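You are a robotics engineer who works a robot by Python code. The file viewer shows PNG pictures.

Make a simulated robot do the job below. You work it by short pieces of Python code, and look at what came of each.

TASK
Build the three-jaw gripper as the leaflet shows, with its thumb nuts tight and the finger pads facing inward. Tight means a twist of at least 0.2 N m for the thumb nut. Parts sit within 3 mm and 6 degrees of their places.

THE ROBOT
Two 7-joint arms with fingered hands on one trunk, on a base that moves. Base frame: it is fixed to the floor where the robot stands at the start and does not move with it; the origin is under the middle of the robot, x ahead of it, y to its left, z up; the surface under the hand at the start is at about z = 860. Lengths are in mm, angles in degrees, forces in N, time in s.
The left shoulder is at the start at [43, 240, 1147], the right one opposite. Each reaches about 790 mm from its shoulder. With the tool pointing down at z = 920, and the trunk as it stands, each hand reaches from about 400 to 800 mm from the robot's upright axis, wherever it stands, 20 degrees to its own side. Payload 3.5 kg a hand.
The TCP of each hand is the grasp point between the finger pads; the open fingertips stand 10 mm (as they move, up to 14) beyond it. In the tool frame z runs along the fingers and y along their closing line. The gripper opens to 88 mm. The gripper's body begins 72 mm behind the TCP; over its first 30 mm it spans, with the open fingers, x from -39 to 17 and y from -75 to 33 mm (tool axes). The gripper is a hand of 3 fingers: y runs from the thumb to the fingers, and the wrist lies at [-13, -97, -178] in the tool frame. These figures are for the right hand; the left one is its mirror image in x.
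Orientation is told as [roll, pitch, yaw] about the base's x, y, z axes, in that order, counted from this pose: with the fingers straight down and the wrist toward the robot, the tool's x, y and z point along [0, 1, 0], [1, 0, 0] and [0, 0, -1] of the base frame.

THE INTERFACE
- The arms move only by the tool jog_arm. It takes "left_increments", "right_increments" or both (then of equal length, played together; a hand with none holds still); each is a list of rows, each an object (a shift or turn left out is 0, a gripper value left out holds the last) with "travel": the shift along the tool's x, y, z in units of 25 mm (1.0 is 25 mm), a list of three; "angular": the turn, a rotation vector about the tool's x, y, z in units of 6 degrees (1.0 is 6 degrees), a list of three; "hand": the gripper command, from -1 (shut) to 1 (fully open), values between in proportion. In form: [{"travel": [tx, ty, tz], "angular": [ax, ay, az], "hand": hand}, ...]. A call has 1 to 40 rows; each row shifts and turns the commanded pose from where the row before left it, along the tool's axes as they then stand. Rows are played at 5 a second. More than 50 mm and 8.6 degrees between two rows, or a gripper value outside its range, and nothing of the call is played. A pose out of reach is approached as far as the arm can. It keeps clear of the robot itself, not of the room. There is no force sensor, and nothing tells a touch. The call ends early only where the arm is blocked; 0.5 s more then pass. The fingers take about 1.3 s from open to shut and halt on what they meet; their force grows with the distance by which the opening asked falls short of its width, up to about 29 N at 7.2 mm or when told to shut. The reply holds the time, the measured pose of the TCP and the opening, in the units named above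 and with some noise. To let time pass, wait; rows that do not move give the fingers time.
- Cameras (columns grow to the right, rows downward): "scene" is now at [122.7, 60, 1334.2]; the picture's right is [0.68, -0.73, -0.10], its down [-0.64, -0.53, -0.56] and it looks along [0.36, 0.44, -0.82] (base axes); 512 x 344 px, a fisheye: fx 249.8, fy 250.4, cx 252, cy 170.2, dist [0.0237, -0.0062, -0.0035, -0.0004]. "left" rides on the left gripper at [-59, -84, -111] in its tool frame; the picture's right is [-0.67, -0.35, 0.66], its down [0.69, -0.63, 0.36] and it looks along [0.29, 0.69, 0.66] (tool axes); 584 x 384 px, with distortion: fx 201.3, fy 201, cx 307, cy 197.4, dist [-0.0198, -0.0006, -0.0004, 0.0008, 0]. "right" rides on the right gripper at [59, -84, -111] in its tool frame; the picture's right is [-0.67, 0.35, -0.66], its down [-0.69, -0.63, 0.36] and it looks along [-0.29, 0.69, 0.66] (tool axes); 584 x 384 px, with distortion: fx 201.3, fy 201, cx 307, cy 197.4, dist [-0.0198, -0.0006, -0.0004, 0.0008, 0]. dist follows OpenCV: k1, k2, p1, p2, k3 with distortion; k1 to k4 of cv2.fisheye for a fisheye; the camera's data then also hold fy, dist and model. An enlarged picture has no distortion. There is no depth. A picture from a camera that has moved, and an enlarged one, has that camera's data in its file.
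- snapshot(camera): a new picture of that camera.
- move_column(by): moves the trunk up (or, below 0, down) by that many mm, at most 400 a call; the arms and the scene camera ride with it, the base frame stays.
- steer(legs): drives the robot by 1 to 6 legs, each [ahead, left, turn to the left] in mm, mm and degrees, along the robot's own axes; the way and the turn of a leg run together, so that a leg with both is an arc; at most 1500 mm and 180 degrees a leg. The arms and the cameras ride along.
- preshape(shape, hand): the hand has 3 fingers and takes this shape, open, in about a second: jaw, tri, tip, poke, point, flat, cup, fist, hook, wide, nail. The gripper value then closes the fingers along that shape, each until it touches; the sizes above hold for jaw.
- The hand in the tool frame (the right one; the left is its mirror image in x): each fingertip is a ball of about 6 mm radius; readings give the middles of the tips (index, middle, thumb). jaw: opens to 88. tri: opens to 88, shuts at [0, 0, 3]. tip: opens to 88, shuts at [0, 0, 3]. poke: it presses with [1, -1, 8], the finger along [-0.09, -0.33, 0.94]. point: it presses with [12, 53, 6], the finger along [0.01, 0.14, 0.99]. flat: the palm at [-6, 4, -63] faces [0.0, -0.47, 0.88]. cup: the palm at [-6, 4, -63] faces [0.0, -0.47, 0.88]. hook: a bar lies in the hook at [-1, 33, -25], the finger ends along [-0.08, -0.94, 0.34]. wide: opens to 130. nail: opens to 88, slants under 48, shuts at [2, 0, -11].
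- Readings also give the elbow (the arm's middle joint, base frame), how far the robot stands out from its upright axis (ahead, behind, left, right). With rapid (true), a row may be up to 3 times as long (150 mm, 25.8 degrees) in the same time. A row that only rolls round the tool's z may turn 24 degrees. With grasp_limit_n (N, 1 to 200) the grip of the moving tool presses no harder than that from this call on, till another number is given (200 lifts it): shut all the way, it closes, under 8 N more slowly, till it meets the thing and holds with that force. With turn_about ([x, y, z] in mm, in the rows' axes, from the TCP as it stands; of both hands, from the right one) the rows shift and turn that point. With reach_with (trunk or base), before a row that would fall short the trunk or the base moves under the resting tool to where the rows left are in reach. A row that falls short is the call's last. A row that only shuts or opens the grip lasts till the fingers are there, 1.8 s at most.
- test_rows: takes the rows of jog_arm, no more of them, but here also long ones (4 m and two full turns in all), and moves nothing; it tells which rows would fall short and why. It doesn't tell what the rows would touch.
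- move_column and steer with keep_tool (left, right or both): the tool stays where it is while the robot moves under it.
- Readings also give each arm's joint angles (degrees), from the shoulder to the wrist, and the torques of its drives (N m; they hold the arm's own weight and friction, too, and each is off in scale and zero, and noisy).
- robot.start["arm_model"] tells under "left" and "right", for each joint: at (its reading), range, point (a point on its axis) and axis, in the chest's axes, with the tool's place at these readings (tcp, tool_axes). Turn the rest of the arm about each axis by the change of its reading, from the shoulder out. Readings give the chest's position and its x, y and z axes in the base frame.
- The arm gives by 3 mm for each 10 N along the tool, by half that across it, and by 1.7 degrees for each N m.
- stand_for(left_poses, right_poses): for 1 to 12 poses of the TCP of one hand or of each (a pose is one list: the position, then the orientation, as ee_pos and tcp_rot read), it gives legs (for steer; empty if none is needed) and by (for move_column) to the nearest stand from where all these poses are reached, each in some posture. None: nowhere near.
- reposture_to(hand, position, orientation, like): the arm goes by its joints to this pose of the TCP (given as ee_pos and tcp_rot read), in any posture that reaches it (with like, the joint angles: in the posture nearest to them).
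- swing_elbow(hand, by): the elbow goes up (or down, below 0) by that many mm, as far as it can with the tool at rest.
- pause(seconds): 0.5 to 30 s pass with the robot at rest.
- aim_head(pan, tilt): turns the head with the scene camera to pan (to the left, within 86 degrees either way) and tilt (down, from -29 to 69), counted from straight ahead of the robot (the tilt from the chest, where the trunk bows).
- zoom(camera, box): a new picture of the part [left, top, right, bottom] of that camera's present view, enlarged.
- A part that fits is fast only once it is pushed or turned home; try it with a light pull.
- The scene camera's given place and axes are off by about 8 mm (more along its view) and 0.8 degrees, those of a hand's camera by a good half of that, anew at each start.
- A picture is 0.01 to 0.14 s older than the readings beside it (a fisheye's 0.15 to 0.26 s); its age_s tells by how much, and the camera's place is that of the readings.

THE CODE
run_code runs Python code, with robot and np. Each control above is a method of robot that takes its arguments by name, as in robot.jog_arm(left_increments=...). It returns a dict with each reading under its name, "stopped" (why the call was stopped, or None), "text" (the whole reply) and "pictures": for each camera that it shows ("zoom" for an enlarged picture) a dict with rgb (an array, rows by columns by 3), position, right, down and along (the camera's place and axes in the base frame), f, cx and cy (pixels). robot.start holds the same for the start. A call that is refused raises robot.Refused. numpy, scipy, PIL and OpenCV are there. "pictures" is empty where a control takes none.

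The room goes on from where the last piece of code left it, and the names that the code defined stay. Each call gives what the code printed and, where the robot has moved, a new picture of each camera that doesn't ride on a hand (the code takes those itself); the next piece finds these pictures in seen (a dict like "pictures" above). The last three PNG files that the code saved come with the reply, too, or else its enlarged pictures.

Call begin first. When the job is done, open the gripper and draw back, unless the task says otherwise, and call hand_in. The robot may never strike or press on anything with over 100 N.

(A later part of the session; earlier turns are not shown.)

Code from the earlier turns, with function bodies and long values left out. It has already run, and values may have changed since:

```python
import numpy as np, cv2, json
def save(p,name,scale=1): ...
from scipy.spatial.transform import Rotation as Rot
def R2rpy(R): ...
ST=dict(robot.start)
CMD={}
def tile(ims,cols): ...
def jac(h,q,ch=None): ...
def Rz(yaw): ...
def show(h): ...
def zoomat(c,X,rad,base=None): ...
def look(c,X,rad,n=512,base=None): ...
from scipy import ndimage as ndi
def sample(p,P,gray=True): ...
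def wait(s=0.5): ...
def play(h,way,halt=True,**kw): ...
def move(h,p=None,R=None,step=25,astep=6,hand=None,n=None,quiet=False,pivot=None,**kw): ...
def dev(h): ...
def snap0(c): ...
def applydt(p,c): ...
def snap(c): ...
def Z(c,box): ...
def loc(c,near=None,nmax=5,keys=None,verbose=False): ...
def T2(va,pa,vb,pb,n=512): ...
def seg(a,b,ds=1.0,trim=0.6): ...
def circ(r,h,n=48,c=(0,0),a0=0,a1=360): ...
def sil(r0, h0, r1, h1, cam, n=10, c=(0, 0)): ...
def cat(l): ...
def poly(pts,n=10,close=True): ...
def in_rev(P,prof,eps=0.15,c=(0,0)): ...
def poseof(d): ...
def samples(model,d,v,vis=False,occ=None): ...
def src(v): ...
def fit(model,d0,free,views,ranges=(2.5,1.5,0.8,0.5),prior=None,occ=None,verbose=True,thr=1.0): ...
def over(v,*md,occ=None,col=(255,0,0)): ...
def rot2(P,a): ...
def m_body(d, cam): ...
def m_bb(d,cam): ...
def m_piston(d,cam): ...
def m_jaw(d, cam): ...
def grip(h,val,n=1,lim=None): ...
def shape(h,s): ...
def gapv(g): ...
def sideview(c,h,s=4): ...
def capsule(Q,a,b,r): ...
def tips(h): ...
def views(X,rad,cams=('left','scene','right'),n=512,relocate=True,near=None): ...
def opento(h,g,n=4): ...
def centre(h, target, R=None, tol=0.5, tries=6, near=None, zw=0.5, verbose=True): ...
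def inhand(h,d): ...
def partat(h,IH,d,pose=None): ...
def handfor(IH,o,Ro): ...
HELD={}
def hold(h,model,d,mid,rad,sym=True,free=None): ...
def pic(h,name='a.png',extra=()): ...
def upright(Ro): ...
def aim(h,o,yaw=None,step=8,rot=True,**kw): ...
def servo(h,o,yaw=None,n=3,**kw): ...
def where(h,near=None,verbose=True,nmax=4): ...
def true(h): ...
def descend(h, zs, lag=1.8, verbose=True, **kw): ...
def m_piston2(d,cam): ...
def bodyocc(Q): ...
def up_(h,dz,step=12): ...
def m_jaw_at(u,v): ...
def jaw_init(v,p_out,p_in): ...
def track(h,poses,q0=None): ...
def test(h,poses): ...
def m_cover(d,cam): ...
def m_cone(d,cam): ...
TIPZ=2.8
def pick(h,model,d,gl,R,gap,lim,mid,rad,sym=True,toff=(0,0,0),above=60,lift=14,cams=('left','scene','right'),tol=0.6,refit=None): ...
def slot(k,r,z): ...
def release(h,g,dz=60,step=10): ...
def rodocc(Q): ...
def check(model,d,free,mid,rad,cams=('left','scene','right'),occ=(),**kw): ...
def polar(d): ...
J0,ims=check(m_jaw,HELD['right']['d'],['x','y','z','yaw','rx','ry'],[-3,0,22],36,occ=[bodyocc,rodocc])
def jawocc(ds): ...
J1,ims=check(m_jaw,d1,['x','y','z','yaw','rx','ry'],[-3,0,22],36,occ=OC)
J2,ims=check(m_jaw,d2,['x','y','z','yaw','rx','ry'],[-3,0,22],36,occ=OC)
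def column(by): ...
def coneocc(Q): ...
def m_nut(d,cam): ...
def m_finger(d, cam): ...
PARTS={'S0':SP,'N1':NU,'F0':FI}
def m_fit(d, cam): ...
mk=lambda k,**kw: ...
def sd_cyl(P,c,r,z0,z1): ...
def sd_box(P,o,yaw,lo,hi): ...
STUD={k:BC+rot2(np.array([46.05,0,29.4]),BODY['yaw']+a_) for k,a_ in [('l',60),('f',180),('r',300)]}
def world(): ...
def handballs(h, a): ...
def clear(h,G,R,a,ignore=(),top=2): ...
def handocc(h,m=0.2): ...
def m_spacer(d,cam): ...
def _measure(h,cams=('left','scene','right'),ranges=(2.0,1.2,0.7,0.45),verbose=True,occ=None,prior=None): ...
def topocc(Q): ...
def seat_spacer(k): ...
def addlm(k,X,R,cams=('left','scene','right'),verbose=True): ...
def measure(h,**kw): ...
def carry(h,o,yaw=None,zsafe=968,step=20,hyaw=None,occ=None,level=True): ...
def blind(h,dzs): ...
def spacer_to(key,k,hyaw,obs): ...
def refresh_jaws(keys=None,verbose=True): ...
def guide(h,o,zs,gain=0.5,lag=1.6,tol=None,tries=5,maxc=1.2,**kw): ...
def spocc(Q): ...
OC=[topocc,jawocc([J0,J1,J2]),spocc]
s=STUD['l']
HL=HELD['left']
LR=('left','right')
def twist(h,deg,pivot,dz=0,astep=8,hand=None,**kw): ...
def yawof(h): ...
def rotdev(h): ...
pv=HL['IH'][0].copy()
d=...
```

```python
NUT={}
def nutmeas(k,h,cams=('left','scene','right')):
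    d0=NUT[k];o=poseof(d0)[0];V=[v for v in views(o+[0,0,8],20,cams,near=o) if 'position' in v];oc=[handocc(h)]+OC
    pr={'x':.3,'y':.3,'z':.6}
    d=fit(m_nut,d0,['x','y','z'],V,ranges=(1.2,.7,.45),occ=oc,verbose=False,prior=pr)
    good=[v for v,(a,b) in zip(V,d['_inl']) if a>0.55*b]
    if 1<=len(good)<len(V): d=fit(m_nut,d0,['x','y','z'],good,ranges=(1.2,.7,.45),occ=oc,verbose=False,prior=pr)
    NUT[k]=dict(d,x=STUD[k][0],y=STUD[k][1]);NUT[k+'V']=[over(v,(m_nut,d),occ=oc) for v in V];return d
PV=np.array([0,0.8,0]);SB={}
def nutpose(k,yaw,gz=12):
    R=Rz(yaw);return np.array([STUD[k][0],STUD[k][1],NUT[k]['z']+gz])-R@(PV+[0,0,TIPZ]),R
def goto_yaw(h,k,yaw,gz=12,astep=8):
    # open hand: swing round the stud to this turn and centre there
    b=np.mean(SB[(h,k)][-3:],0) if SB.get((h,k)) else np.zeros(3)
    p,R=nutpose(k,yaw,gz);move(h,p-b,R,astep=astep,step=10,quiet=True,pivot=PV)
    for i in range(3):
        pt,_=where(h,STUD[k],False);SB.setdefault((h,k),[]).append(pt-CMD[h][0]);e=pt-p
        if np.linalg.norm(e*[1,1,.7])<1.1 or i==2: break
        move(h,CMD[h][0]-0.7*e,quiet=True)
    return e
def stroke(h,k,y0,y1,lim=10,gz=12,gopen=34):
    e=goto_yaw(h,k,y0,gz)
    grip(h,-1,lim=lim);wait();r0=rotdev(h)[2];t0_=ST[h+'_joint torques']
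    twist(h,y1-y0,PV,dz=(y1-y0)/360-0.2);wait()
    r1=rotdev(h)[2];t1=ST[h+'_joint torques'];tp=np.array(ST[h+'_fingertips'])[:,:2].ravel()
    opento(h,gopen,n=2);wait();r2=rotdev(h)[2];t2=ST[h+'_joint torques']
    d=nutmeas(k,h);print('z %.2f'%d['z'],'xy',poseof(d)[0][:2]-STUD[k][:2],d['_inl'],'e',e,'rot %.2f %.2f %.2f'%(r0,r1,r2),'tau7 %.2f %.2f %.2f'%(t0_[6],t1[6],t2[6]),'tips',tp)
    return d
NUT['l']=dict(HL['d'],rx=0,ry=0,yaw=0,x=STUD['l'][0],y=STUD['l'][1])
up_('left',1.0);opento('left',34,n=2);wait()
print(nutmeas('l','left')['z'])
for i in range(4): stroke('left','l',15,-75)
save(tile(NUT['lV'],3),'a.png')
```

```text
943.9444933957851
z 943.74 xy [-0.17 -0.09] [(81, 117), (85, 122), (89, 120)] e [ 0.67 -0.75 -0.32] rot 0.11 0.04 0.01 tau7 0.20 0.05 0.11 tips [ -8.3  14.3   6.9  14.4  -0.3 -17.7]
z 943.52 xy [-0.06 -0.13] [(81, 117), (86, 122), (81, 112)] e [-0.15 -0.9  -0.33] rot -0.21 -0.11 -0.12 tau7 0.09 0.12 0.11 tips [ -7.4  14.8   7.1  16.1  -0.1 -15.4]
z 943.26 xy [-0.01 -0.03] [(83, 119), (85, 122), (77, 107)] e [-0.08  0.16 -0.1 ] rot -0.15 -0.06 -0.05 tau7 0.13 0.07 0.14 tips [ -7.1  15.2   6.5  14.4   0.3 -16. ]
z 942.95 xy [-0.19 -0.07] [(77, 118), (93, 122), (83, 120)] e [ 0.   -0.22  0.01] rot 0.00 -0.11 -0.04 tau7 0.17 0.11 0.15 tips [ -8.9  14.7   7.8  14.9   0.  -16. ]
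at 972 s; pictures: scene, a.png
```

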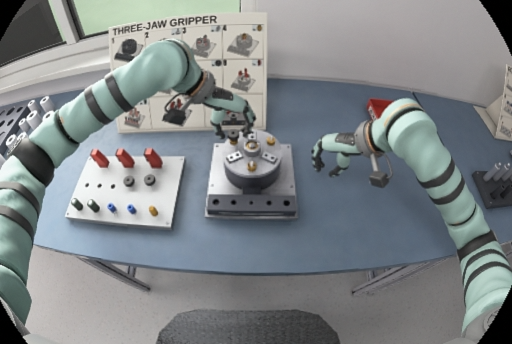

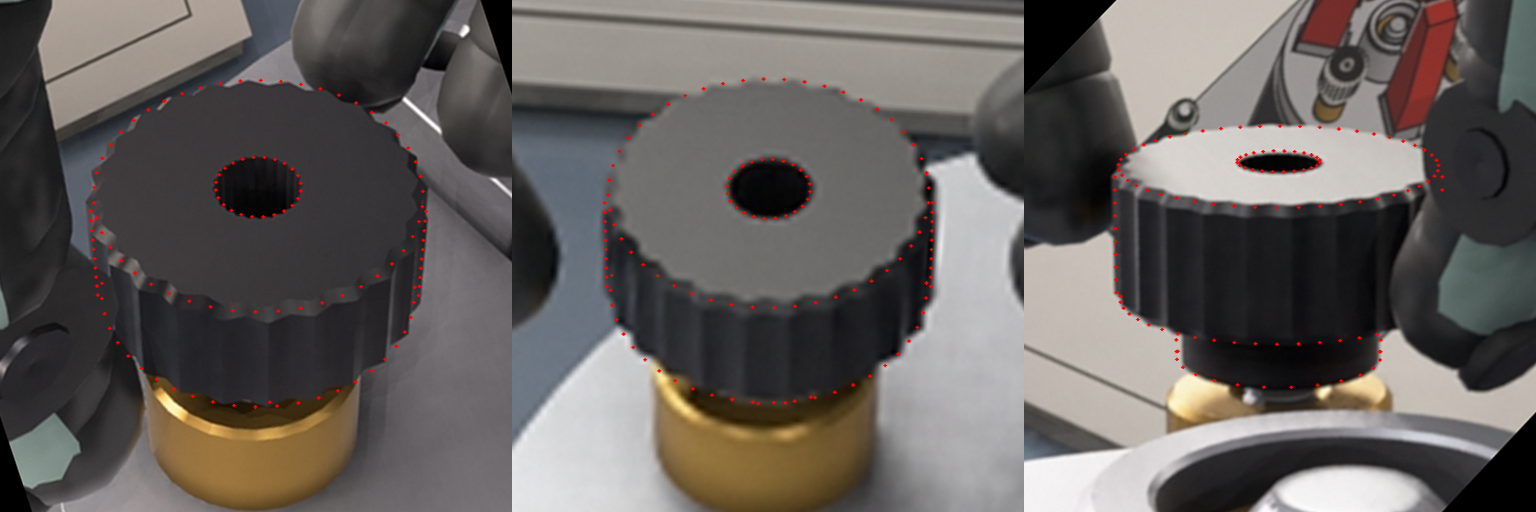

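```python
for i in range(12):
    d=stroke('left','l',15,-75)
    if d['z']<940.5: break
save(tile(NUT['lV'],3),'a.png')
```

```text
z 942.74 xy [ 0.   -0.12] [(84, 117), (88, 122), (77, 117)] e [ 0.07 -0.7  -0.57] rot 0.02 -0.20 -0.17 tau7 0.12 0.06 0.11 tips [ -7.2  14.9   7.7  14.7  -0.1 -15.5]
z 942.49 xy [-0.2  -0.07] [(82, 117), (92, 122), (86, 119)] e [ 0.5 -0.5 -0.6] rot -0.00 -0.16 -0.11 tau7 0.08 0.03 0.11 tips [ -8.4  15.8   6.6  15.3  -0.6 -15.8]
z 942.20 xy [-0.2  -0.12] [(75, 119), (95, 122), (83, 114)] e [0.   0.29 0.08] rot -0.01 0.30 0.07 tau7 0.12 0.12 0.14 tips [ -8.2  14.5   7.   15.9   0.6 -16.5]
z 941.90 xy [ 0.06 -0.07] [(88, 119), (93, 122), (80, 112)] e [-0.24  0.12 -0.71] rot -0.05 -0.06 -0.07 tau7 0.12 0.11 0.13 tips [ -8.3  14.7   6.6  15.7  -0.1 -16.3]
z 941.72 xy [-0.17 -0.08] [(81, 117), (91, 122), (88, 117)] e [ 0.48 -0.34 -0.07] rot -0.23 0.05 0.02 tau7 0.14 0.11 0.13 tips [ -7.9  14.3   8.2  15.2  -1.  -16.7]
z 941.48 xy [-0.18 -0.08] [(81, 119), (93, 122), (83, 109)] e [-0.38 -0.47  0.5 ] rot -0.10 0.09 0.07 tau7 0.13 0.17 0.15 tips [ -7.9  15.7   7.2  15.2  -1.1 -16.1]
z 941.24 xy [-0.2  -0.09] [(83, 117), (97, 122), (83, 118)] e [-0.43 -0.01 -0.19] rot 0.09 0.00 -0.02 tau7 0.15 0.14 0.11 tips [ -7.7  15.4   6.3  16.5   0.5 -16. ]
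z 940.97 xy [-0.1  -0.01] [(82, 117), (90, 122), (89, 120)] e [-0.59 -0.01 -0.83] rot 0.06 0.11 0.09 tau7 0.18 0.15 0.10 tips [ -8.3  15.2   6.8  15.1   0.2 -16.7]
z 940.77 xy [-0.06 -0.05] [(79, 117), (89, 122), (84, 112)] e [-0.02 -0.61 -0.61] rot 0.00 0.00 -0.09 tau7 0.19 0.12 0.15 tips [ -7.5  15.2   6.9  14.8   0.2 -16.1]
z 940.53 xy [-0.27 -0.06] [(78, 117), (87, 122), (86, 115)] e [0.68 0.29 0.53] rot 0.09 0.06 0.04 tau7 0.11 0.13 0.13 tips [ -6.3  15.1   7.1  15.3   0.4 -16.7]
z 940.30 xy [-0.14 -0.06] [(86, 117), (89, 122), (84, 115)] e [ 1.   -0.31 -0.23] rot 0.10 -0.07 -0.23 tau7 0.11 0.06 0.14 tips [ -7.1  13.8   7.5  13.8   0.6 -17.4]
at 1091 s; pictures: scene, a.png
```

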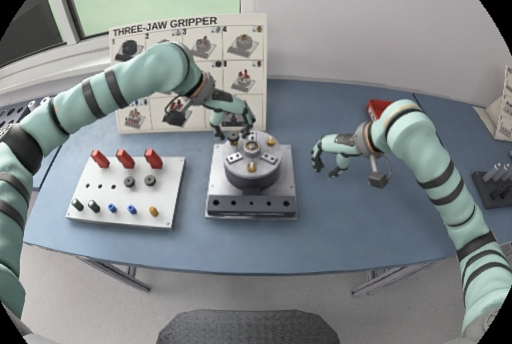

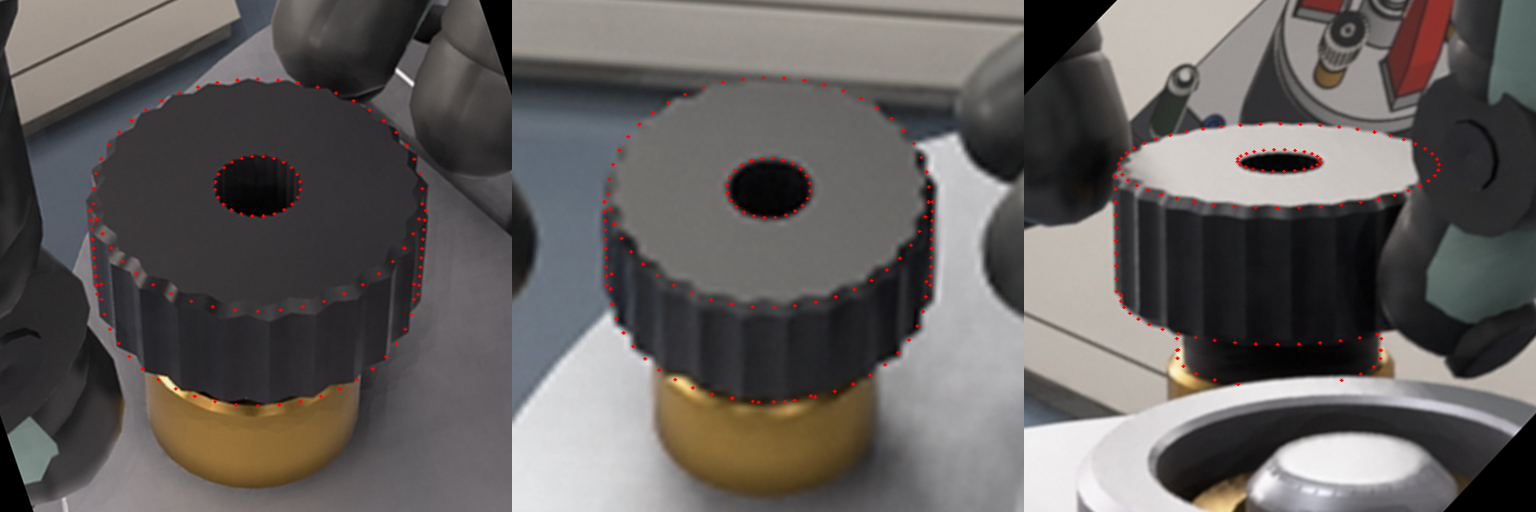

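```python
def knurl(c,k,N=24,full=False):
    s=STUD[k];z0=NUT[k]['z'];z=zoomat(c,np.array([s[0],s[1],z0+10]),20);az=np.arctan2(*(z['position']-s)[[1,0]])
    th=az+np.radians(np.linspace(-52.5,52.5,211));hs=np.linspace(7,14,8)
    P=np.stack([np.broadcast_to(s[0]+12.55*np.cos(th),(8,211)),np.broadcast_to(s[1]+12.55*np.sin(th),(8,211)),np.broadcast_to(z0+hs[:,None],(8,211))],-1)
    I=np.log(sample(z,P).mean(0)+3);I=I-ndi.gaussian_filter1d(I,12);w=np.hanning(211)
    if full: return [(n,round(float(abs((I*w*np.exp(-1j*n*th)).sum())),1)) for n in range(18,32,2)]
    a=(I*w*np.exp(-1j*N*th)).sum();return (-np.degrees(np.angle(a))/N)%(360/N),abs(a)
def taus(h,n=5):
    T=[]
    for i in range(n): wait(0.5);T.append(ST[h+'_joint torques'])
    return np.mean(T,0),np.array(ST[h+'_joint angles'])
SIGT=np.array([.3,.3,.25,.2,.05,.04,.03])
def wrench(h,dt,q,at):
    p,R,Jm,_=jac(h,q);Jv=Jm[:3]/1000+np.cross(Jm[3:].T,(np.array(at)-p)/1000).T;A=np.vstack([Jv,Jm[3:]]).T
    pri=np.diag(1/np.array([10,10,10,.15,.15,2]))
    M=np.vstack([A/SIGT[:,None],pri]);w=np.linalg.lstsq(M,np.r_[dt/SIGT,np.zeros(6)],rcond=None)[0]
    return w
print(knurl('right','l',full=True),knurl('right','l'))
k='l';h='left'
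goto_yaw(h,k,15);grip(h,-1,lim=20);wait()
for i in range(18):
    twist(h,-5,PV,dz=-0.01);t,q=taus(h,2)
    print(round(yawof(h),1),'knurl %.1f %.1f'%knurl('right',k),'rot',rotdev(h),'tau',t,'tips',np.array(ST[h+'_fingertips'])[:,0])
    if rotdev(h)[2]>0.6: break
save(look('right',STUD[k],25)['rgb'],'a.png')
```

```text
[(18, 4.7), (20, 6.3), (22, 6.5), (24, 6.3), (26, 6.2), (28, 4.3), (30, 2.3)] (np.float64(8.227324537206904), np.float64(6.138733401128612))
10.0 knurl 7.6 2.9 rot [-0.15 -0.12  0.12] tau [12.16  1.79  5.17  0.59  0.11  0.15  0.09] tips [-9.1  8.  -0.7]
5.0 knurl 14.9 2.1 rot [ 0.03 -0.24  0.03] tau [13.14  2.74  5.79  0.09 -0.47 -0.07  0.11] tips [-7.3  7.4 -0.1]
0.0 knurl 13.4 2.7 rot [ 0.17 -0.2   0.06] tau [12.35  1.73  5.12  0.28 -0.16  0.02  0.13] tips [-7.3  7.4 -1. ]
-5.0 knurl 5.9 2.1 rot [-0.26 -0.33  0.27] tau [11.24  1.86  4.59  0.74  0.32  0.06  0.05] tips [-7.3  7.4 -0.1]
-10.0 knurl 14.1 2.9 rot [-0.03 -0.08  0.  ] tau [11.01  1.95  4.49  0.98  0.47  0.1   0.04] tips [-7.3  7.4  0.7]
-15.0 knurl 8.5 2.9 rot [-0.06 -0.43 -0.06] tau [10.18  1.72  4.    1.17  0.54  0.13  0.04] tips [-7.3  7.4  0.7]
-20.0 knurl 3.9 3.6 rot [ 0.03 -0.16  0.35] tau [11.42  2.45  5.02  0.08 -0.17 -0.07  0.04] tips [-6.7  7.4  0.7]
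-25.0 knurl 14.0 4.3 rot [ 0.04 -0.2   0.16] tau [11.68  2.83  4.89 -0.15 -0.27 -0.1   0.01] tips [-6.7  7.4  0.7]
-30.0 knurl 9.7 4.2 rot [-0.34 -0.19 -0.01] tau [11.63  2.45  4.98  0.14 -0.21 -0.04  0.04] tips [-6.7  7.4  0.7]
-35.0 knurl 4.3 4.8 rot [-0.29 -0.11  0.03] tau [12.03  2.05  5.19  0.67 -0.05  0.22  0.1 ] tips [-6.6  7.4 -0.5]
-40.0 knurl 1.4 5.5 rot [-0.21  0.01  0.1 ] tau [12.75  2.98  5.71  0.12 -0.3   0.07  0.07] tips [-6.6  7.4 -0.5]
-45.0 knurl 10.6 6.6 rot [-0.08 -0.11  0.07] tau [11.94  3.    5.06  0.3  -0.23 -0.07  0.02] tips [-6.6  7.4  0.4]
-50.0 knurl 4.9 6.3 rot [-0.09 -0.11  0.09] tau [11.55  2.98  5.02  0.2  -0.18 -0.1   0.02] tips [-6.6  7.4  0.4]
-55.0 knurl 0.2 6.6 rot [-0.13 -0.09  0.06] tau [12.07  3.36  5.28  0.12 -0.22 -0.07  0.02] tips [-6.6  7.4  0.4]
-60.0 knurl 10.5 9.9 rot [-0.03 -0.16  0.33] tau [11.9   3.11  4.96  0.32 -0.2  -0.07  0.01] tips [-5.3  6.7  0.4]
-65.0 knurl 6.1 9.1 rot [-0.1  -0.19  0.24] tau [12.    3.1   5.13  0.24 -0.15 -0.05 -0.03] tips [-5.3  6.7  0.4]
-70.0 knurl 3.7 1.8 rot [-0.23 -0.05  0.2 ] tau [11.71  2.77  4.72  1.19  0.24 -0.14  0.05] tips [-8.   6.9  0.4]
-75.0 knurl 11.1 7.6 rot [-0.28 -0.03  0.28] tau [12.02  3.69  4.79 -0.14 -0.26 -0.33 -0.04] tips [-8.   6.9  0.4]
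at 1125 s; pictures: scene, a.png
```

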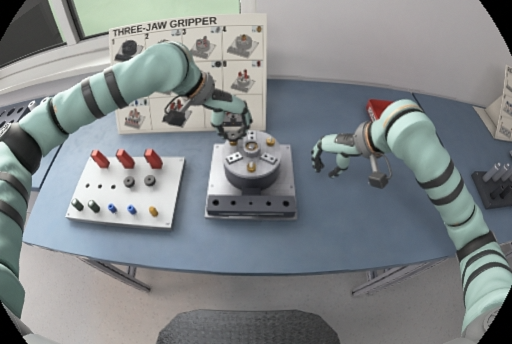

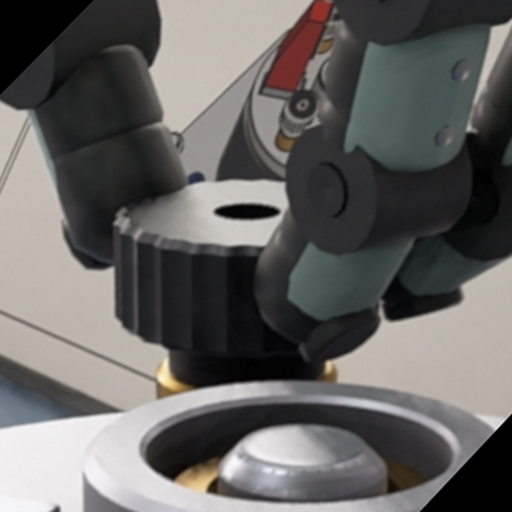

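```python
def knurl(k,h,cams=('left','scene','right'),N=24):
    s=STUD[k];z0=NUT[k]['z'];oc=handocc(h,1.0);out=[]
    for c in cams:
        if not snap(c).get('loc'): loc(c,s,nmax=4)
        z=zoomat(c,np.array([s[0],s[1],z0+12]),18)
        if z is None: continue
        az=np.arctan2(*(z['position']-s)[[1,0]]);th=az+np.radians(np.linspace(-70,70,281));rs=np.linspace(11.6,12.6,6)
        P=np.stack([s[0]+np.outer(rs,np.cos(th)),s[1]+np.outer(rs,np.sin(th)),np.full((6,281),z0+15.9)],-1)
        D=z['position']-P[3];D/=np.linalg.norm(D,axis=1)[:,None];vis=~oc(P[3][:,None]+D[:,None]*np.arange(0,90,1.5)[None,:,None]).any(1)
        w=ndi.gaussian_filter1d(ndi.binary_erosion(vis,iterations=8).astype(float),6,mode='constant')
        I=np.log(sample(z,P).mean(0)+3);I=I-ndi.gaussian_filter1d(I,14)
        if w.sum()<40: continue
        a=(I*w*np.exp(-1j*N*th)).sum();q=abs(a)/np.sqrt((I*I*w).sum()*w.sum()/2)
        out.append((c[0],round(float((-np.degrees(np.angle(a))/N)%15),1),round(float(q),2)))
    return out
def loadtest(h,k,gopen=34):
    # readings with the twist on, then with the fingers open at the same pose
    t1,q=taus(h,4);r1=rotdev(h);k1=knurl(k,h)
    opento(h,gopen,n=2);wait();t0_,_=taus(h,4);r0=rotdev(h);k0=knurl(k,h)
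    w=wrench(h,t1-t0_,q,[STUD[k][0],STUD[k][1],NUT[k]['z']+12])
    print('LOAD twist by give %.2f Nm, by joint torques %.2f Nm'%((r1-r0)[2]/1.7,-w[5]),'w',w,'knurl',k1,k0)
    return (r1-r0)[2]/1.7,-w[5]
loadtest(h,k);print(nutmeas(k,h)['z'])
goto_yaw(h,k,-15);grip(h,-1,lim=200);wait()
print(yawof(h),knurl(k,h),rotdev(h),ST['left_fingertips'])
for i in range(12):
    twist(h,-5,PV,dz=-0.01);t,q=taus(h,1);r=rotdev(h)
    print(round(yawof(h),1),knurl(k,h),'rot',r,'tau',t[4:],'tips',np.array(ST[h+'_fingertips'])[:,0])
    if r[2]>0.6: break
save(tile([look(c,STUD[k],25)['rgb'] for c in ('left','scene','right')],3),'a.png')
```

```text
LOAD twist by give 0.12 Nm, by joint torques 0.13 Nm w [ 1.1   2.32 -1.45  0.01  0.02 -0.13] knurl [('l', 10.0, 0.35), ('s', 14.9, 0.79), ('r', 1.1, 0.6)] [('l', 11.9, 0.31), ('s', 0.8, 0.74), ('r', 2.0, 0.7)]
940.1699961753028
-14.963072475859823 [('l', 14.4, 0.93), ('s', 14.1, 0.91), ('r', 14.5, 0.68)] [-0.21 -0.2   0.2 ] [[-7.9, 14.3, 3.0], [6.0, 14.7, 3.3], [-0.6, -15.3, 2.4]]
-20.0 [('l', 12.2, 0.86), ('s', 12.1, 0.89), ('r', 12.0, 0.24)] rot [0.03 0.13 0.32] tau [0.03 0.66 0.15] tips [-8.1  6.  -1.8]
-25.0 [('l', 7.2, 0.81), ('s', 8.2, 0.5), ('r', 8.4, 0.57)] rot [-0.17 -0.21  0.22] tau [0.23 0.74 0.16] tips [-8.1  6.  -1.8]
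-30.0 [('l', 2.7, 0.89), ('s', 2.7, 0.93), ('r', 5.0, 0.45)] rot [-0.02 -0.32  0.61] tau [0.05 0.65 0.12] tips [-8.1  6.  -1.8]
at 1139 s; pictures: scene, a.png
```

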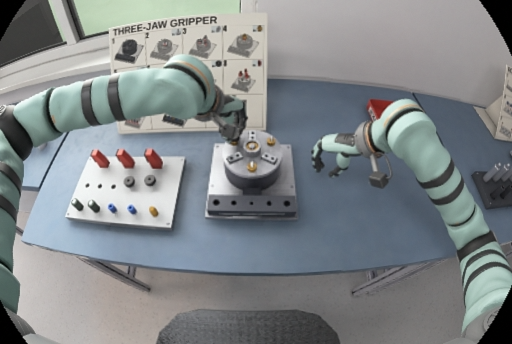

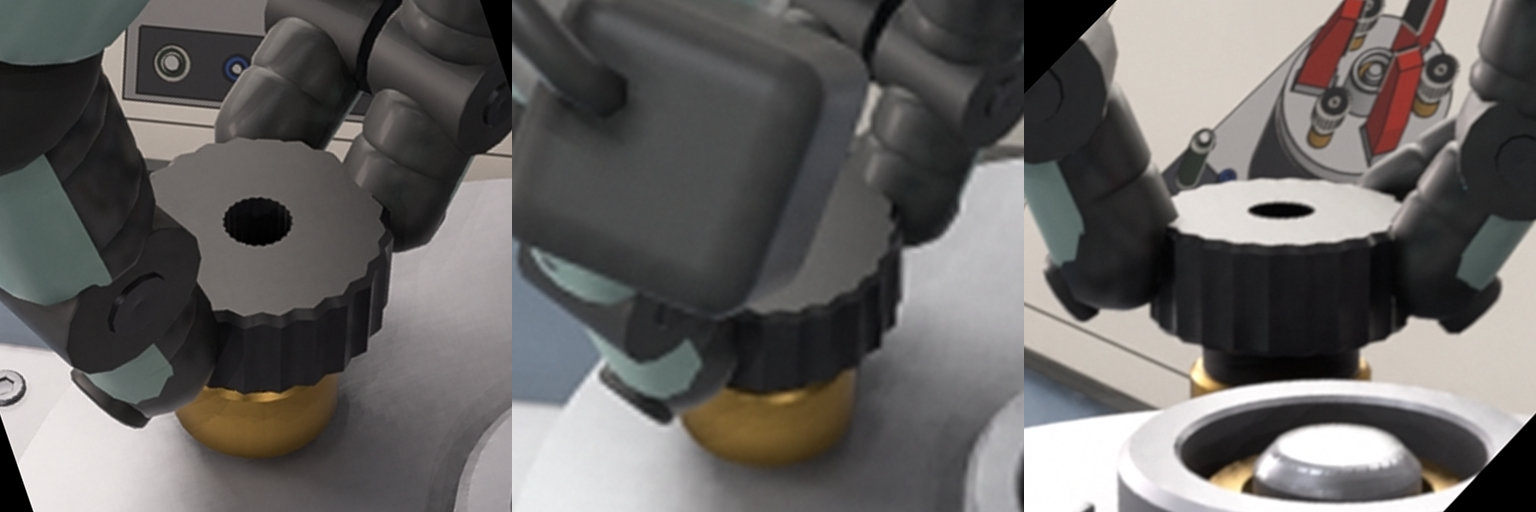

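```python
for i in range(3):
    twist(h,-5,PV,dz=-0.01);t,q=taus(h,1);r=rotdev(h)
    print(round(yawof(h),1),knurl(k,h),'rot',r,'tau',t[4:],'tips',np.array(ST[h+'_fingertips'])[:,0])
loadtest(h,k);print(nutmeas(k,h)['z'])
save(np.zeros((8,8,3),np.uint8),'a.png')
```

```text
-35.0 [('l', 12.3, 0.9), ('s', 12.6, 0.93), ('r', 0.3, 0.48)] rot [0.01 0.02 0.38] tau [-0.21  0.57  0.07] tips [-7.8  6.  -0.8]
-40.0 [('l', 7.1, 0.81), ('s', 7.6, 0.9), ('r', 8.9, 0.7)] rot [-0.04 -0.14  0.34] tau [0.25 0.45 0.08] tips [-8.   6.  -0.8]
-45.0 [('l', 2.1, 0.7), ('s', 2.9, 0.76), ('r', 4.5, 0.67)] rot [-0.11 -0.27  0.41] tau [0.39 0.74 0.09] tips [-8.   6.  -0.6]
LOAD twist by give 0.19 Nm, by joint torques 0.17 Nm w [-2.62 -1.75  1.59 -0.03  0.02 -0.17] knurl [('l', 1.8, 0.79), ('s', 2.7, 0.87), ('r', 5.3, 0.59)] [('l', 2.5, 0.84), ('s', 3.5, 0.88), ('r', 4.0, 0.73)]
940.0633301494391
at 1148 s; pictures: scene, a.png
```

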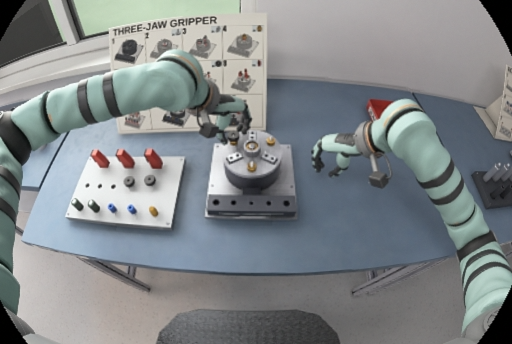

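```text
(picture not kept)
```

```python
def bite(h,k,y0,deg,n=5,verbose=True):
    goto_yaw(h,k,y0);grip(h,-1,lim=200);wait()
    ks=[knurl(k,h,(h,'scene'))];rs=[rotdev(h)[2]]
    for i in range(n):
        twist(h,-deg/n,PV,dz=-0.01);wait();rs.append(rotdev(h)[2]);ks.append(knurl(k,h,(h,'scene')))
    ph=[max(x,key=lambda t:t[2])[1] if x else np.nan for x in ks];dph=[round((b-a+10)%15-10,1) for a,b in zip(ph,ph[1:])]
    print('nut steps',dph,'sum %.1f'%np.nansum(dph),'give',np.round(rs,2),'tips',ST[h+'_fingertips'])
    r=loadtest(h,k);print('z %.2f'%nutmeas(k,h)['z']);return r,np.nansum(dph)
for i in range(4):
    r,mv=bite('left','l',-20,25)
    if np.mean(r)>0.31 or mv>-10: break
save(tile(NUT['lV'],3),'a.png')
```

```text
nut steps [0.1, -0.1, 0.1, -0.2, -0.4] sum -0.5 give [-0.   -0.44 -0.12 -0.02  0.07 -0.24] tips [[-8.2, 8.2, 3.4], [10.3, 14.0, 3.0], [-3.1, -13.0, 2.1]]
LOAD twist by give -0.27 Nm, by joint torques -0.08 Nm w [ 3.57 11.13 -0.02  0.06 -0.12  0.08] knurl [('l', 3.2, 0.85), ('s', 3.7, 0.9), ('r', 5.5, 0.97)] [('l', 2.6, 0.8), ('s', 3.3, 0.91), ('r', 3.6, 0.55)]
z 940.41
at 1163 s; pictures: scene, a.png
```

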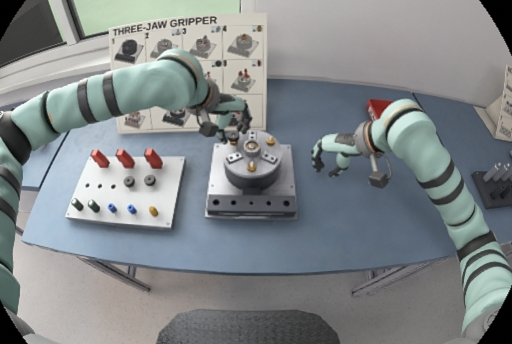

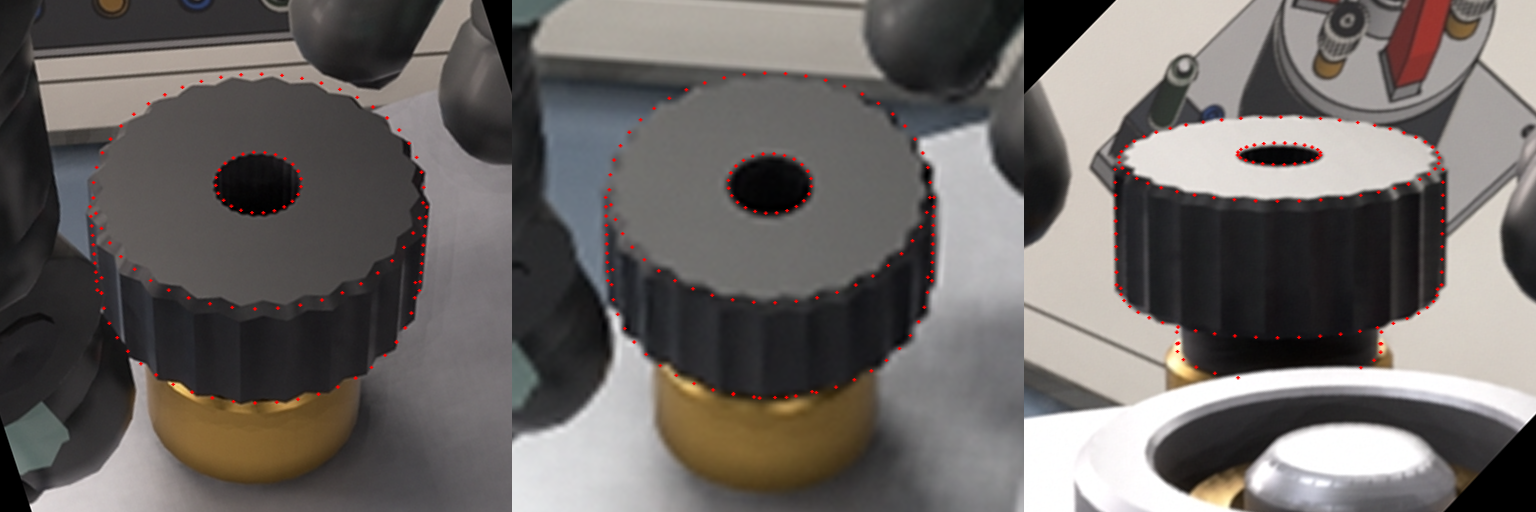

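```python
NUT['l']['z']=940.05
def bite2(h,k,y0,steps,lim=200,gz=11,pics=True):
    print('centre err',goto_yaw(h,k,y0,gz));B=[taus(h,3)];R0_=[rotdev(h)]
    grip(h,-1,lim=lim);L_=[];ims=[];ys=[y0]
    for i in range(len(steps)+1):
        if i: twist(h,-steps[i-1],PV);ys.append(ys[-1]-steps[i-1])
        t=taus(h,3);p,_=where(h,STUD[k],False);kn=knurl(k,h,(h,'scene'))
        L_.append((t,rotdev(h),np.array(ST[h+'_fingertips']),kn,true(h)[1].T@(np.array([STUD[k][0],STUD[k][1],NUT[k]['z']+gz])-p)))
        if pics and i in (0,len(steps)//2,len(steps)): ims.append(look(h,STUD[k],26)['rgb'])
    opento(h,34,n=2);b1=taus(h,3);r1=rotdev(h)
    for y,(t,r,tp,kn,c) in zip(ys,L_):
        a=(y-ys[0])/(ys[-1]-ys[0]);base=B[0][0]*(1-a)+b1[0]*a
        w=wrench(h,t[0]-base,t[1],[STUD[k][0],STUD[k][1],NUT[k]['z']+gz])
        print(y,'F',w[:3],'T %.2f'%-w[5],'give',r-(R0_[0]*(1-a)+r1*a),'tips',tp.ravel(),'nut',c,kn)
    print('after',knurl(k,h,(h,'scene')))
    if pics: save(tile(ims,3),'a.png')
bite2('left','l',-35,[3,3,3,3,3,3])
```

```text
centre err [-0.59 -0.21  0.95]
-35 F [2.32 3.41 0.76] T -0.10 give [-0.04  0.01 -0.3 ] tips [ -3.9  14.5   4.4   8.4  14.8   3.    2.1 -15.8   2.3] nut [2.78 0.46 3.  ] [('l', 4.2, 0.84), ('s', 4.5, 0.89)]
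-38 F [1.97 1.68 0.66] T -0.03 give [-0.11  0.06 -0.09] tips [ -8.7  12.3   2.8  10.4  14.3   2.4  -0.4 -15.1   2.2] nut [1.5  1.7  3.22] [('l', 3.7, 0.78), ('s', 4.3, 0.89)]
-41 F [-4.03  1.5   1.13] T 0.19 give [-0.09 -0.18  0.37] tips [-10.7  12.6   3.6   4.7  14.9   2.1  -2.9 -14.6   1.8] nut [-1.23  0.78  3.21] [('l', 3.2, 0.86), ('s', 2.5, 0.91)]
-44 F [ 3.71  1.92 -1.4 ] T 0.05 give [-0.12 -0.03 -0.32] tips [ -2.4  14.4   3.3  14.   11.9   2.3   0.4 -14.3   1.6] nut [4.01 0.79 2.84] [('l', 3.7, 0.87), ('s', 4.4, 0.95)]
-47 F [ 5.46  5.25 -1.52] T 0.03 give [-0.4   0.22  0.26] tips [ -8.1   6.8   1.8   7.9  16.7   3.7   3.6 -14.8   2. ] nut [6.22 2.27 2.86] [('l', 2.8, 0.65), ('s', 3.4, 0.79)]
-50 F [15.26  4.01 -1.73] T -0.21 give [-0.45  0.23 -0.2 ] tips [ -6.8   7.2   1.5   4.9  17.3   3.2   0.4 -12.8   0.7] nut [7.99 2.31 3.53] [('l', 3.5, 0.67), ('s', 4.5, 0.9)]
-53 F [11.96  4.08 -1.15] T -0.26 give [-0.13  0.15 -0.32] tips [ -8.    6.6   2.1   4.7  17.6   3.7  -1.2 -12.7   0.7] nut [6.81 1.97 2.7 ] [('l', 2.6, 0.62), ('s', 4.5, 0.92)]
after [('l', 2.5, 0.69), ('s', 3.9, 0.91)]
at 1189 s; pictures: scene, a.png
```

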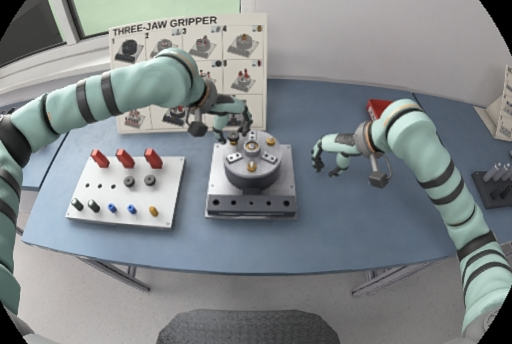

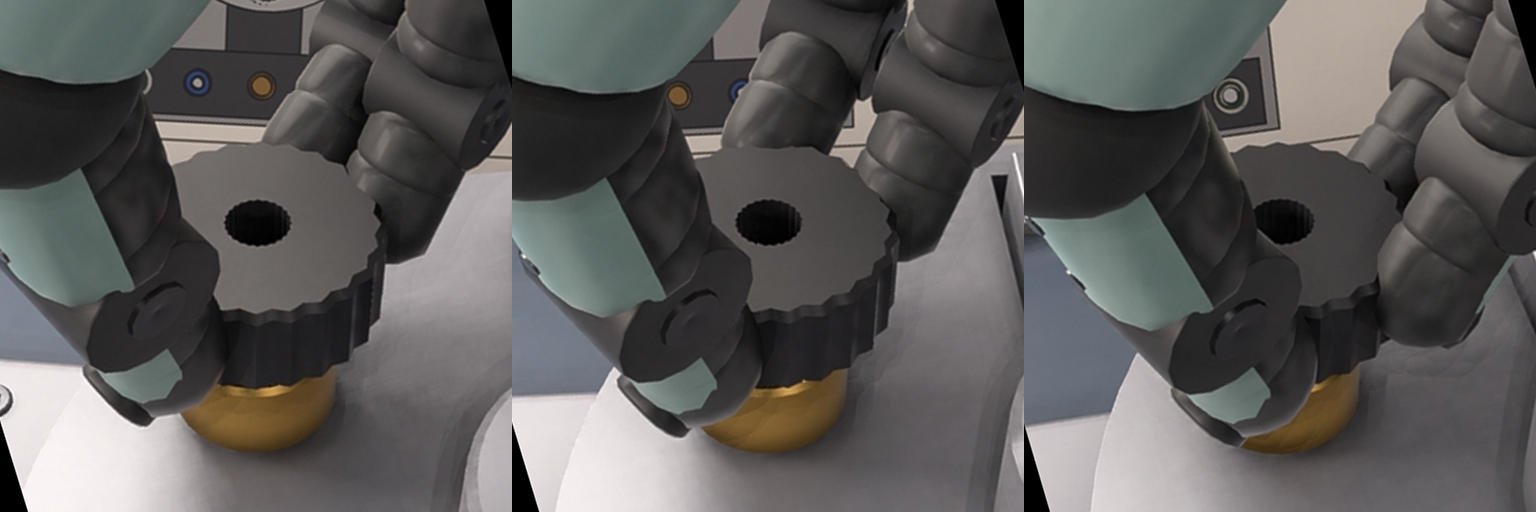

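```python
h='left';k='l'
print(dev(h))
for lim in [10,16,22]:
    e=goto_yaw(h,k,-35,11);grip(h,-1,lim=lim);print('lim',lim,e)
    for i in range(5):
        wait();p,R=true(h);print('  ',R.T@(np.array([STUD[k][0],STUD[k][1],NUT[k]['z']+11])-p),np.array(ST[h+'_fingertips']).ravel(),ST[h+'_joint torques'])
    opento(h,34,n=2);wait();print('   open',ST[h+'_joint torques'],knurl(k,h,(h,'scene')))
save(np.zeros((8,8,3),np.uint8),'a.png')
```

```text
[-0.48  1.31  1.39 -0.    0.01 -0.04]
lim 10 [ 0.17 -0.54  0.05]
   [-1.35  0.28  2.65] [ -8.1  13.8   3.    6.5  15.3   2.5  -1.  -17.4   1.9] [12.78, 2.92, 5.81, -0.12, -0.34, 0.11, 0.08]
   [-1.36  0.28  2.65] [ -8.1  13.8   3.    6.5  15.3   2.5  -1.  -17.4   1.9] [12.73, 2.81, 5.88, -0.35, -0.35, 0.1, 0.11]
   [-1.35  0.28  2.65] [ -8.1  13.8   3.    6.5  15.3   2.5  -1.  -17.4   1.9] [12.74, 2.94, 5.61, -0.11, -0.32, 0.1, 0.13]
   [-1.36  0.28  2.65] [ -8.1  13.8   3.    6.5  15.3   2.5  -1.  -17.4   1.9] [12.29, 2.85, 5.97, 0.21, -0.34, 0.11, 0.14]
   [-1.35  0.28  2.65] [ -8.1  13.8   3.    6.5  15.3   2.5  -1.  -17.4   1.9] [12.46, 2.76, 5.88, -0.1, -0.31, 0.09, 0.12]
   open [12.54, 2.23, 5.34, 0.29, -0.16, 0.14, 0.1] [('l', 3.3, 0.88), ('s', 3.7, 0.88)]
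lim 16 [ 0.69 -0.16 -0.38]
   [-0.72 -0.26  1.71] [ -7.3  13.4   2.8   6.9  13.3   3.1  -0.2 -15.4   2.3] [12.68, 2.31, 5.37, 0.21, -0.17, 0.18, 0.16]
   [-0.74 -0.25  1.61] [ -7.3  13.4   2.8   6.9  13.3   3.1  -0.2 -15.4   2.3] [12.46, 2.03, 5.46, 0.56, -0.09, 0.17, 0.12]
   [-0.74 -0.25  1.61] [ -7.3  13.4   2.8   6.9  13.3   3.1  -0.2 -15.4   2.3] [12.09, 2.47, 5.88, 0.57, -0.09, 0.21, 0.12]
   [-0.74 -0.25  1.61] [ -7.3  13.4   2.8   6.9  13.3   3.1  -0.2 -15.4   2.3] [12.36, 2.18, 5.57, 0.26, -0.11, 0.21, 0.09]
   [-0.63 -0.27  1.71] [ -7.3  13.4   2.8   6.9  13.3   3.1  -0.2 -15.4   2.3] [12.37, 2.21, 5.76, 0.61, -0.06, 0.24, 0.11]
   open [12.6, 2.45, 5.47, 0.4, -0.18, 0.18, 0.08] [('l', 3.5, 0.88), ('s', 3.4, 0.87)]
lim 22 [ 0.42 -0.04 -0.76]
   [-0.29  0.36  1.82] [ -6.5  14.3   3.    6.9  13.6   3.7   0.  -17.2   2.5] [12.94, 2.2, 5.46, 0.22, -0.18, 0.11, 0.15]
   [-0.33  0.21  2.09] [ -6.5  14.3   3.    6.9  13.6   3.7   0.  -17.2   2.5] [12.81, 2.74, 5.9, 0.44, -0.19, 0.21, 0.13]
   [-0.33  0.21  2.08] [ -6.5  14.3   3.    6.9  13.6   3.7   0.  -17.2   2.5] [12.73, 2.53, 5.73, 0.14, -0.19, 0.15, 0.13]
   [-0.33  0.21  2.09] [ -6.5  14.3   3.    6.9  13.6   3.7   0.  -17.2   2.5] [12.83, 2.55, 5.77, 0.34, -0.16, 0.18, 0.17]
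   [-0.42  0.22  2.09] [ -6.5  14.3   3.    6.9  13.6   3.7   0.  -17.2   2.5] [12.69, 2.51, 5.81, 0.24, -0.13, 0.16, 0.14]
   open [12.52, 2.53, 5.6, -0.01, -0.2, 0.17, 0.16] [('l', 3.3, 0.82), ('s', 3.7, 0.86)]
at 1211 s; pictures: scene, a.png
```

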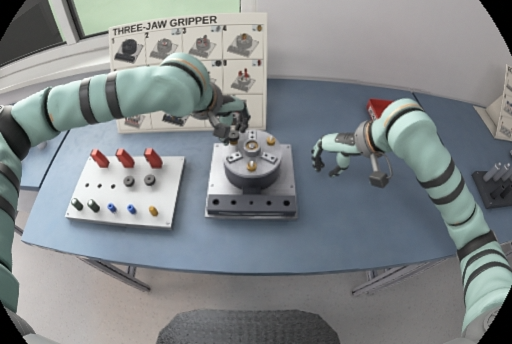

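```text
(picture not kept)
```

```python
bite2('left','l',-25,[3,3,4,4,4,4,4,4],lim=21)
```

```text
centre err [ 0.   -0.55  0.3 ]
-25 F [ 0.37 -0.13  1.46] T -0.01 give [ 0.04 -0.11 -0.02] tips [ -8.3  12.6   2.6   6.   13.3   2.4   0.5 -17.6   2.1] nut [-0.16  0.15  2.76] [('l', 4.3, 0.65), ('s', 3.9, 0.55)]
-28 F [-2.33 -0.89  1.13] T -0.00 give [ 0.03 -0.34  0.08] tips [ -7.7  14.1   3.1   6.7  14.2   3.4  -0.4 -17.6   2. ] nut [-0.4   0.27  2.91] [('l', 4.3, 0.74), ('s', 4.4, 0.67)]
-31 F [-0.49 -1.44  1.25] T 0.02 give [ 0.14 -0.23  0.09] tips [ -7.1  13.5   3.2   7.3  13.4   3.4  -2.1 -16.8   1.5] nut [-0.2   0.18  3.94] [('l', 5.1, 0.84), ('s', 3.7, 0.93)]
-35 F [ 0.29 -1.26  1.44] T 0.06 give [ 0.05 -0.39  0.41] tips [ -7.1  13.5   3.2   7.3  13.4   3.4  -1.3 -15.8   2.1] nut [-0.58  0.18  3.18] [('l', 2.9, 0.9), ('s', 3.9, 0.9)]
-39 F [-2.21 -0.33  1.26] T 0.12 give [ 0.13 -0.38  0.66] tips [ -7.7  14.4   3.3   7.1  13.6   4.    0.1 -16.2   1.4] nut [-0.88  0.04  3.03] [('l', 2.6, 0.86), ('s', 2.6, 0.92)]
-43 F [-2.6  -0.31  1.01] T 0.21 give [-0.13 -0.1   0.57] tips [ -7.7  14.4   3.3   7.1  13.6   4.    0.1 -16.2   1.4] nut [-1.09  0.24  2.63] [('l', 12.2, 0.7), ('s', 13.8, 0.89)]
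-47 F [-0.85  1.06 -0.83] T 0.13 give [-0.12 -0.12  0.45] tips [ -7.7  14.4   3.3   8.4  13.9   3.2   0.1 -16.2   1.4] nut [-0.51  0.68  2.98] [('l', 11.0, 0.76), ('s', 11.2, 0.83)]
-51 F [-0.8   0.5   0.87] T 0.24 give [-0.01  0.03  0.67] tips [ -8.4  13.4   3.1   6.8  14.7   4.    0.  -16.2   2.1] nut [-1.48  0.52  3.12] [('l', 7.0, 0.69), ('s', 7.6, 0.91)]
-55 F [-8.83  1.31  3.04] T 0.19 give [ 0.07 -0.14 -0.23] tips [ -6.4  14.2   2.4   8.3  10.3   2.4   6.8 -12.    1.4] nut [-4.9  -0.62  3.26] [('l', 7.6, 0.14), ('s', 7.6, 0.84)]
after [('l', 6.0, 0.61), ('s', 7.7, 0.92)]
at 1241 s; pictures: scene, a.png
```

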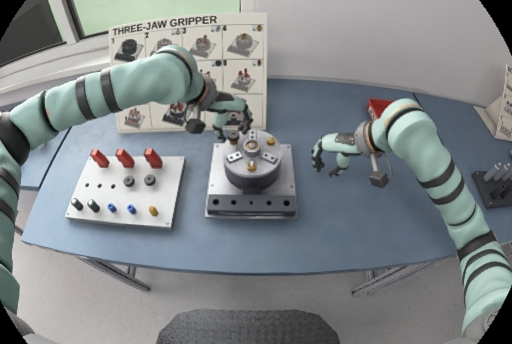

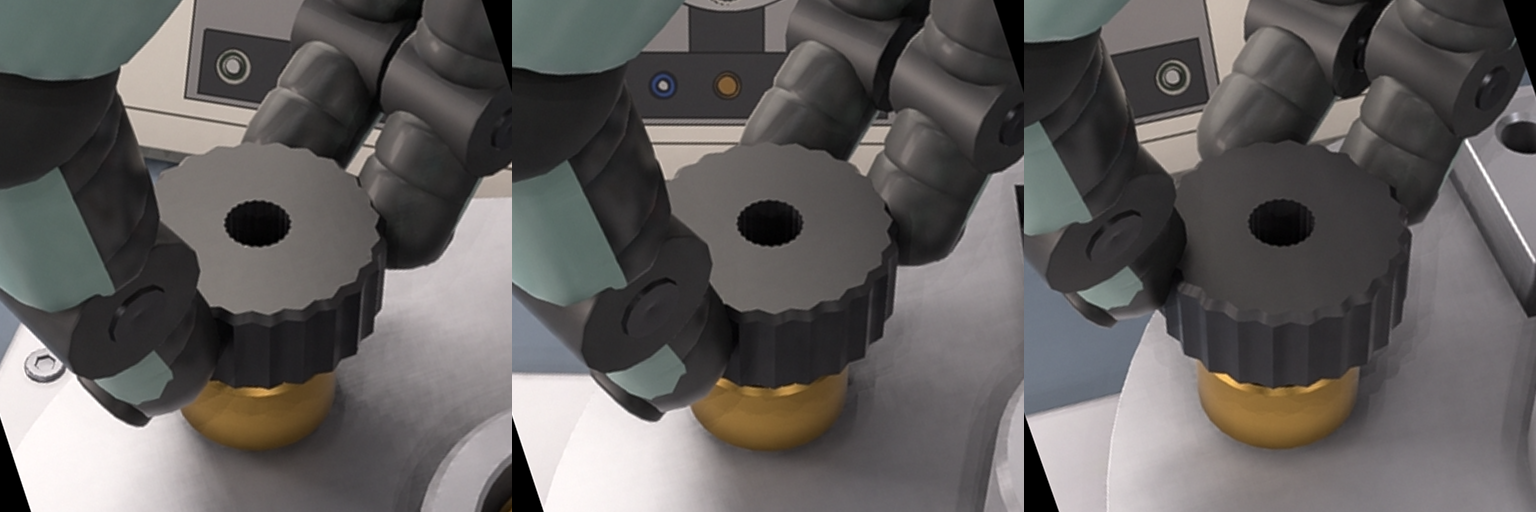

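```python
def phase(kn):
    kn=[x for x in kn if x[2]>0.55]
    if not kn: return np.nan
    return float(np.degrees(np.angle(sum(q**2*np.exp(1j*np.radians(p*24)) for _,p,q in kn)))/24%15)
def dphase(a,b): return (b-a+11)%15-11
def bite3(h,k,y0,steps,lim=26,gz=11,n=4,tmax=0.36):
    e=goto_yaw(h,k,y0,gz);B0=taus(h,n)[0];r0=rotdev(h);ph0=phase(knurl(k,h,(h,'scene')))
    C=np.array([STUD[k][0],STUD[k][1],NUT[k]['z']+gz])
    grip(h,-1,lim=14);grip(h,-1,n=2,lim=lim);L_=[];y=y0;ph=ph0;adv=0
    for st in steps:
        twist(h,-st,PV,astep=4);y-=st;t=taus(h,n);p,R=true(h);c=R.T@(C-p);pn=phase(knurl(k,h,(h,'scene')))
        if np.isfinite(pn): adv+=dphase(ph,pn);ph=pn
        L_.append((y,t,rotdev(h),c,adv))
        if abs(c[0])>3 or -wrench(h,t[0]-B0,t[1],C)[5]>tmax+0.08: break
    opento(h,34,n=2);B1=taus(h,n+2)[0];r1=rotdev(h);pn=phase(knurl(k,h,(h,'scene')));adv+=dphase(ph,pn);out=[]
    for yy,t,r,c,av in L_:
        a=(yy-y0)/(y-y0);w=wrench(h,t[0]-(B0*(1-a)+B1*a),t[1],C);g=(r-(r0*(1-a)+r1*a))[2]
        print('  yaw',yy,'T %.2f give %.2f'%(-w[5],g),'F',w[:3],'off',c[:2],'nut %.1f'%av);out.append((-w[5],g,av,abs(c[0])<3))
    print('nut advance %.1f'%adv);return out,adv
for i in range(2): bite3('left','l',-25,[10,5,5,5,5])
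save(np.zeros((8,8,3),np.uint8),'a.png')
```

```text
yaw -35 T 0.01 give 0.37 F [ 1.9  -1.38 -1.35] off [0.29 0.19] nut -0.3
  yaw -40 T 0.06 give 0.34 F [ 1.62 -1.01  0.47] off [-0.38  0.85] nut -0.6
  yaw -45 T 0.06 give 0.51 F [ 1.04 -0.69  1.26] off [-1.13 -0.25] nut -0.8
  yaw -50 T 0.18 give 0.69 F [-2.63 -0.31  1.41] off [-0.81  0.58] nut -0.7
  yaw -55 T 0.24 give 0.54 F [-3.08  0.01 -0.24] off [-0.8   2.27] nut -4.9
nut advance -5.1
  yaw -35 T -0.01 give 0.22 F [ 1.13 -1.5   1.43] off [-0.74  0.63] nut -0.3
  yaw -40 T 0.23 give 0.56 F [-18.22   5.86   1.13] off [-4.47 -6.7 ] nut -3.0
nut advance 0.3
at 1283 s; pictures: scene, a.png
```

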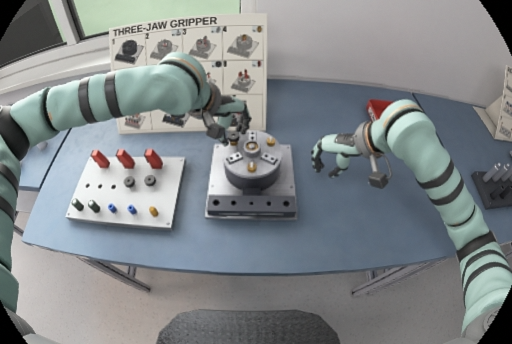

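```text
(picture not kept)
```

```python
for lim,steps in [(20,[30,8,8]),(24,[30,8,8]),(17,[30,8,8])]:
    print('lim',lim);bite3('left','l',-10,steps,lim=lim,n=3)
save(np.zeros((8,8,3),np.uint8),'a.png')
```

```text
lim 20
  yaw -40 T 0.17 give 0.34 F [-5.82 -1.05  0.97] off [-4.2  -2.06] nut -8.9
nut advance -7.5
lim 24
  yaw -40 T 0.20 give 0.05 F [-6.45 -1.48  1.45] off [-1.99 -4.79] nut -7.4
  yaw -48 T 0.29 give 0.21 F [-11.92   5.3   -1.22] off [-3.38 -2.33] nut -8.7
nut advance -5.9
lim 17
  yaw -40 T 0.19 give 0.63 F [-1.9  -1.77  0.89] off [-2.36  0.58] nut -0.6
  yaw -48 T 0.18 give -0.18 F [-11.09  -1.45   2.13] off [-5.11  0.18] nut -0.0
nut advance -0.1
at 1327 s; pictures: scene, a.png
```

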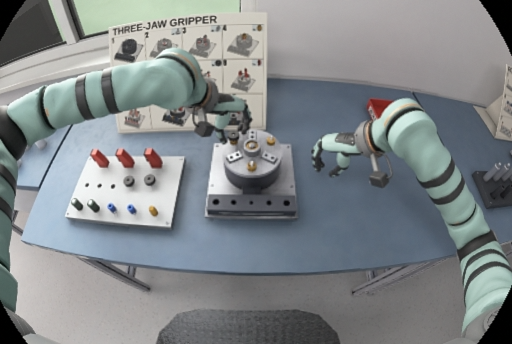

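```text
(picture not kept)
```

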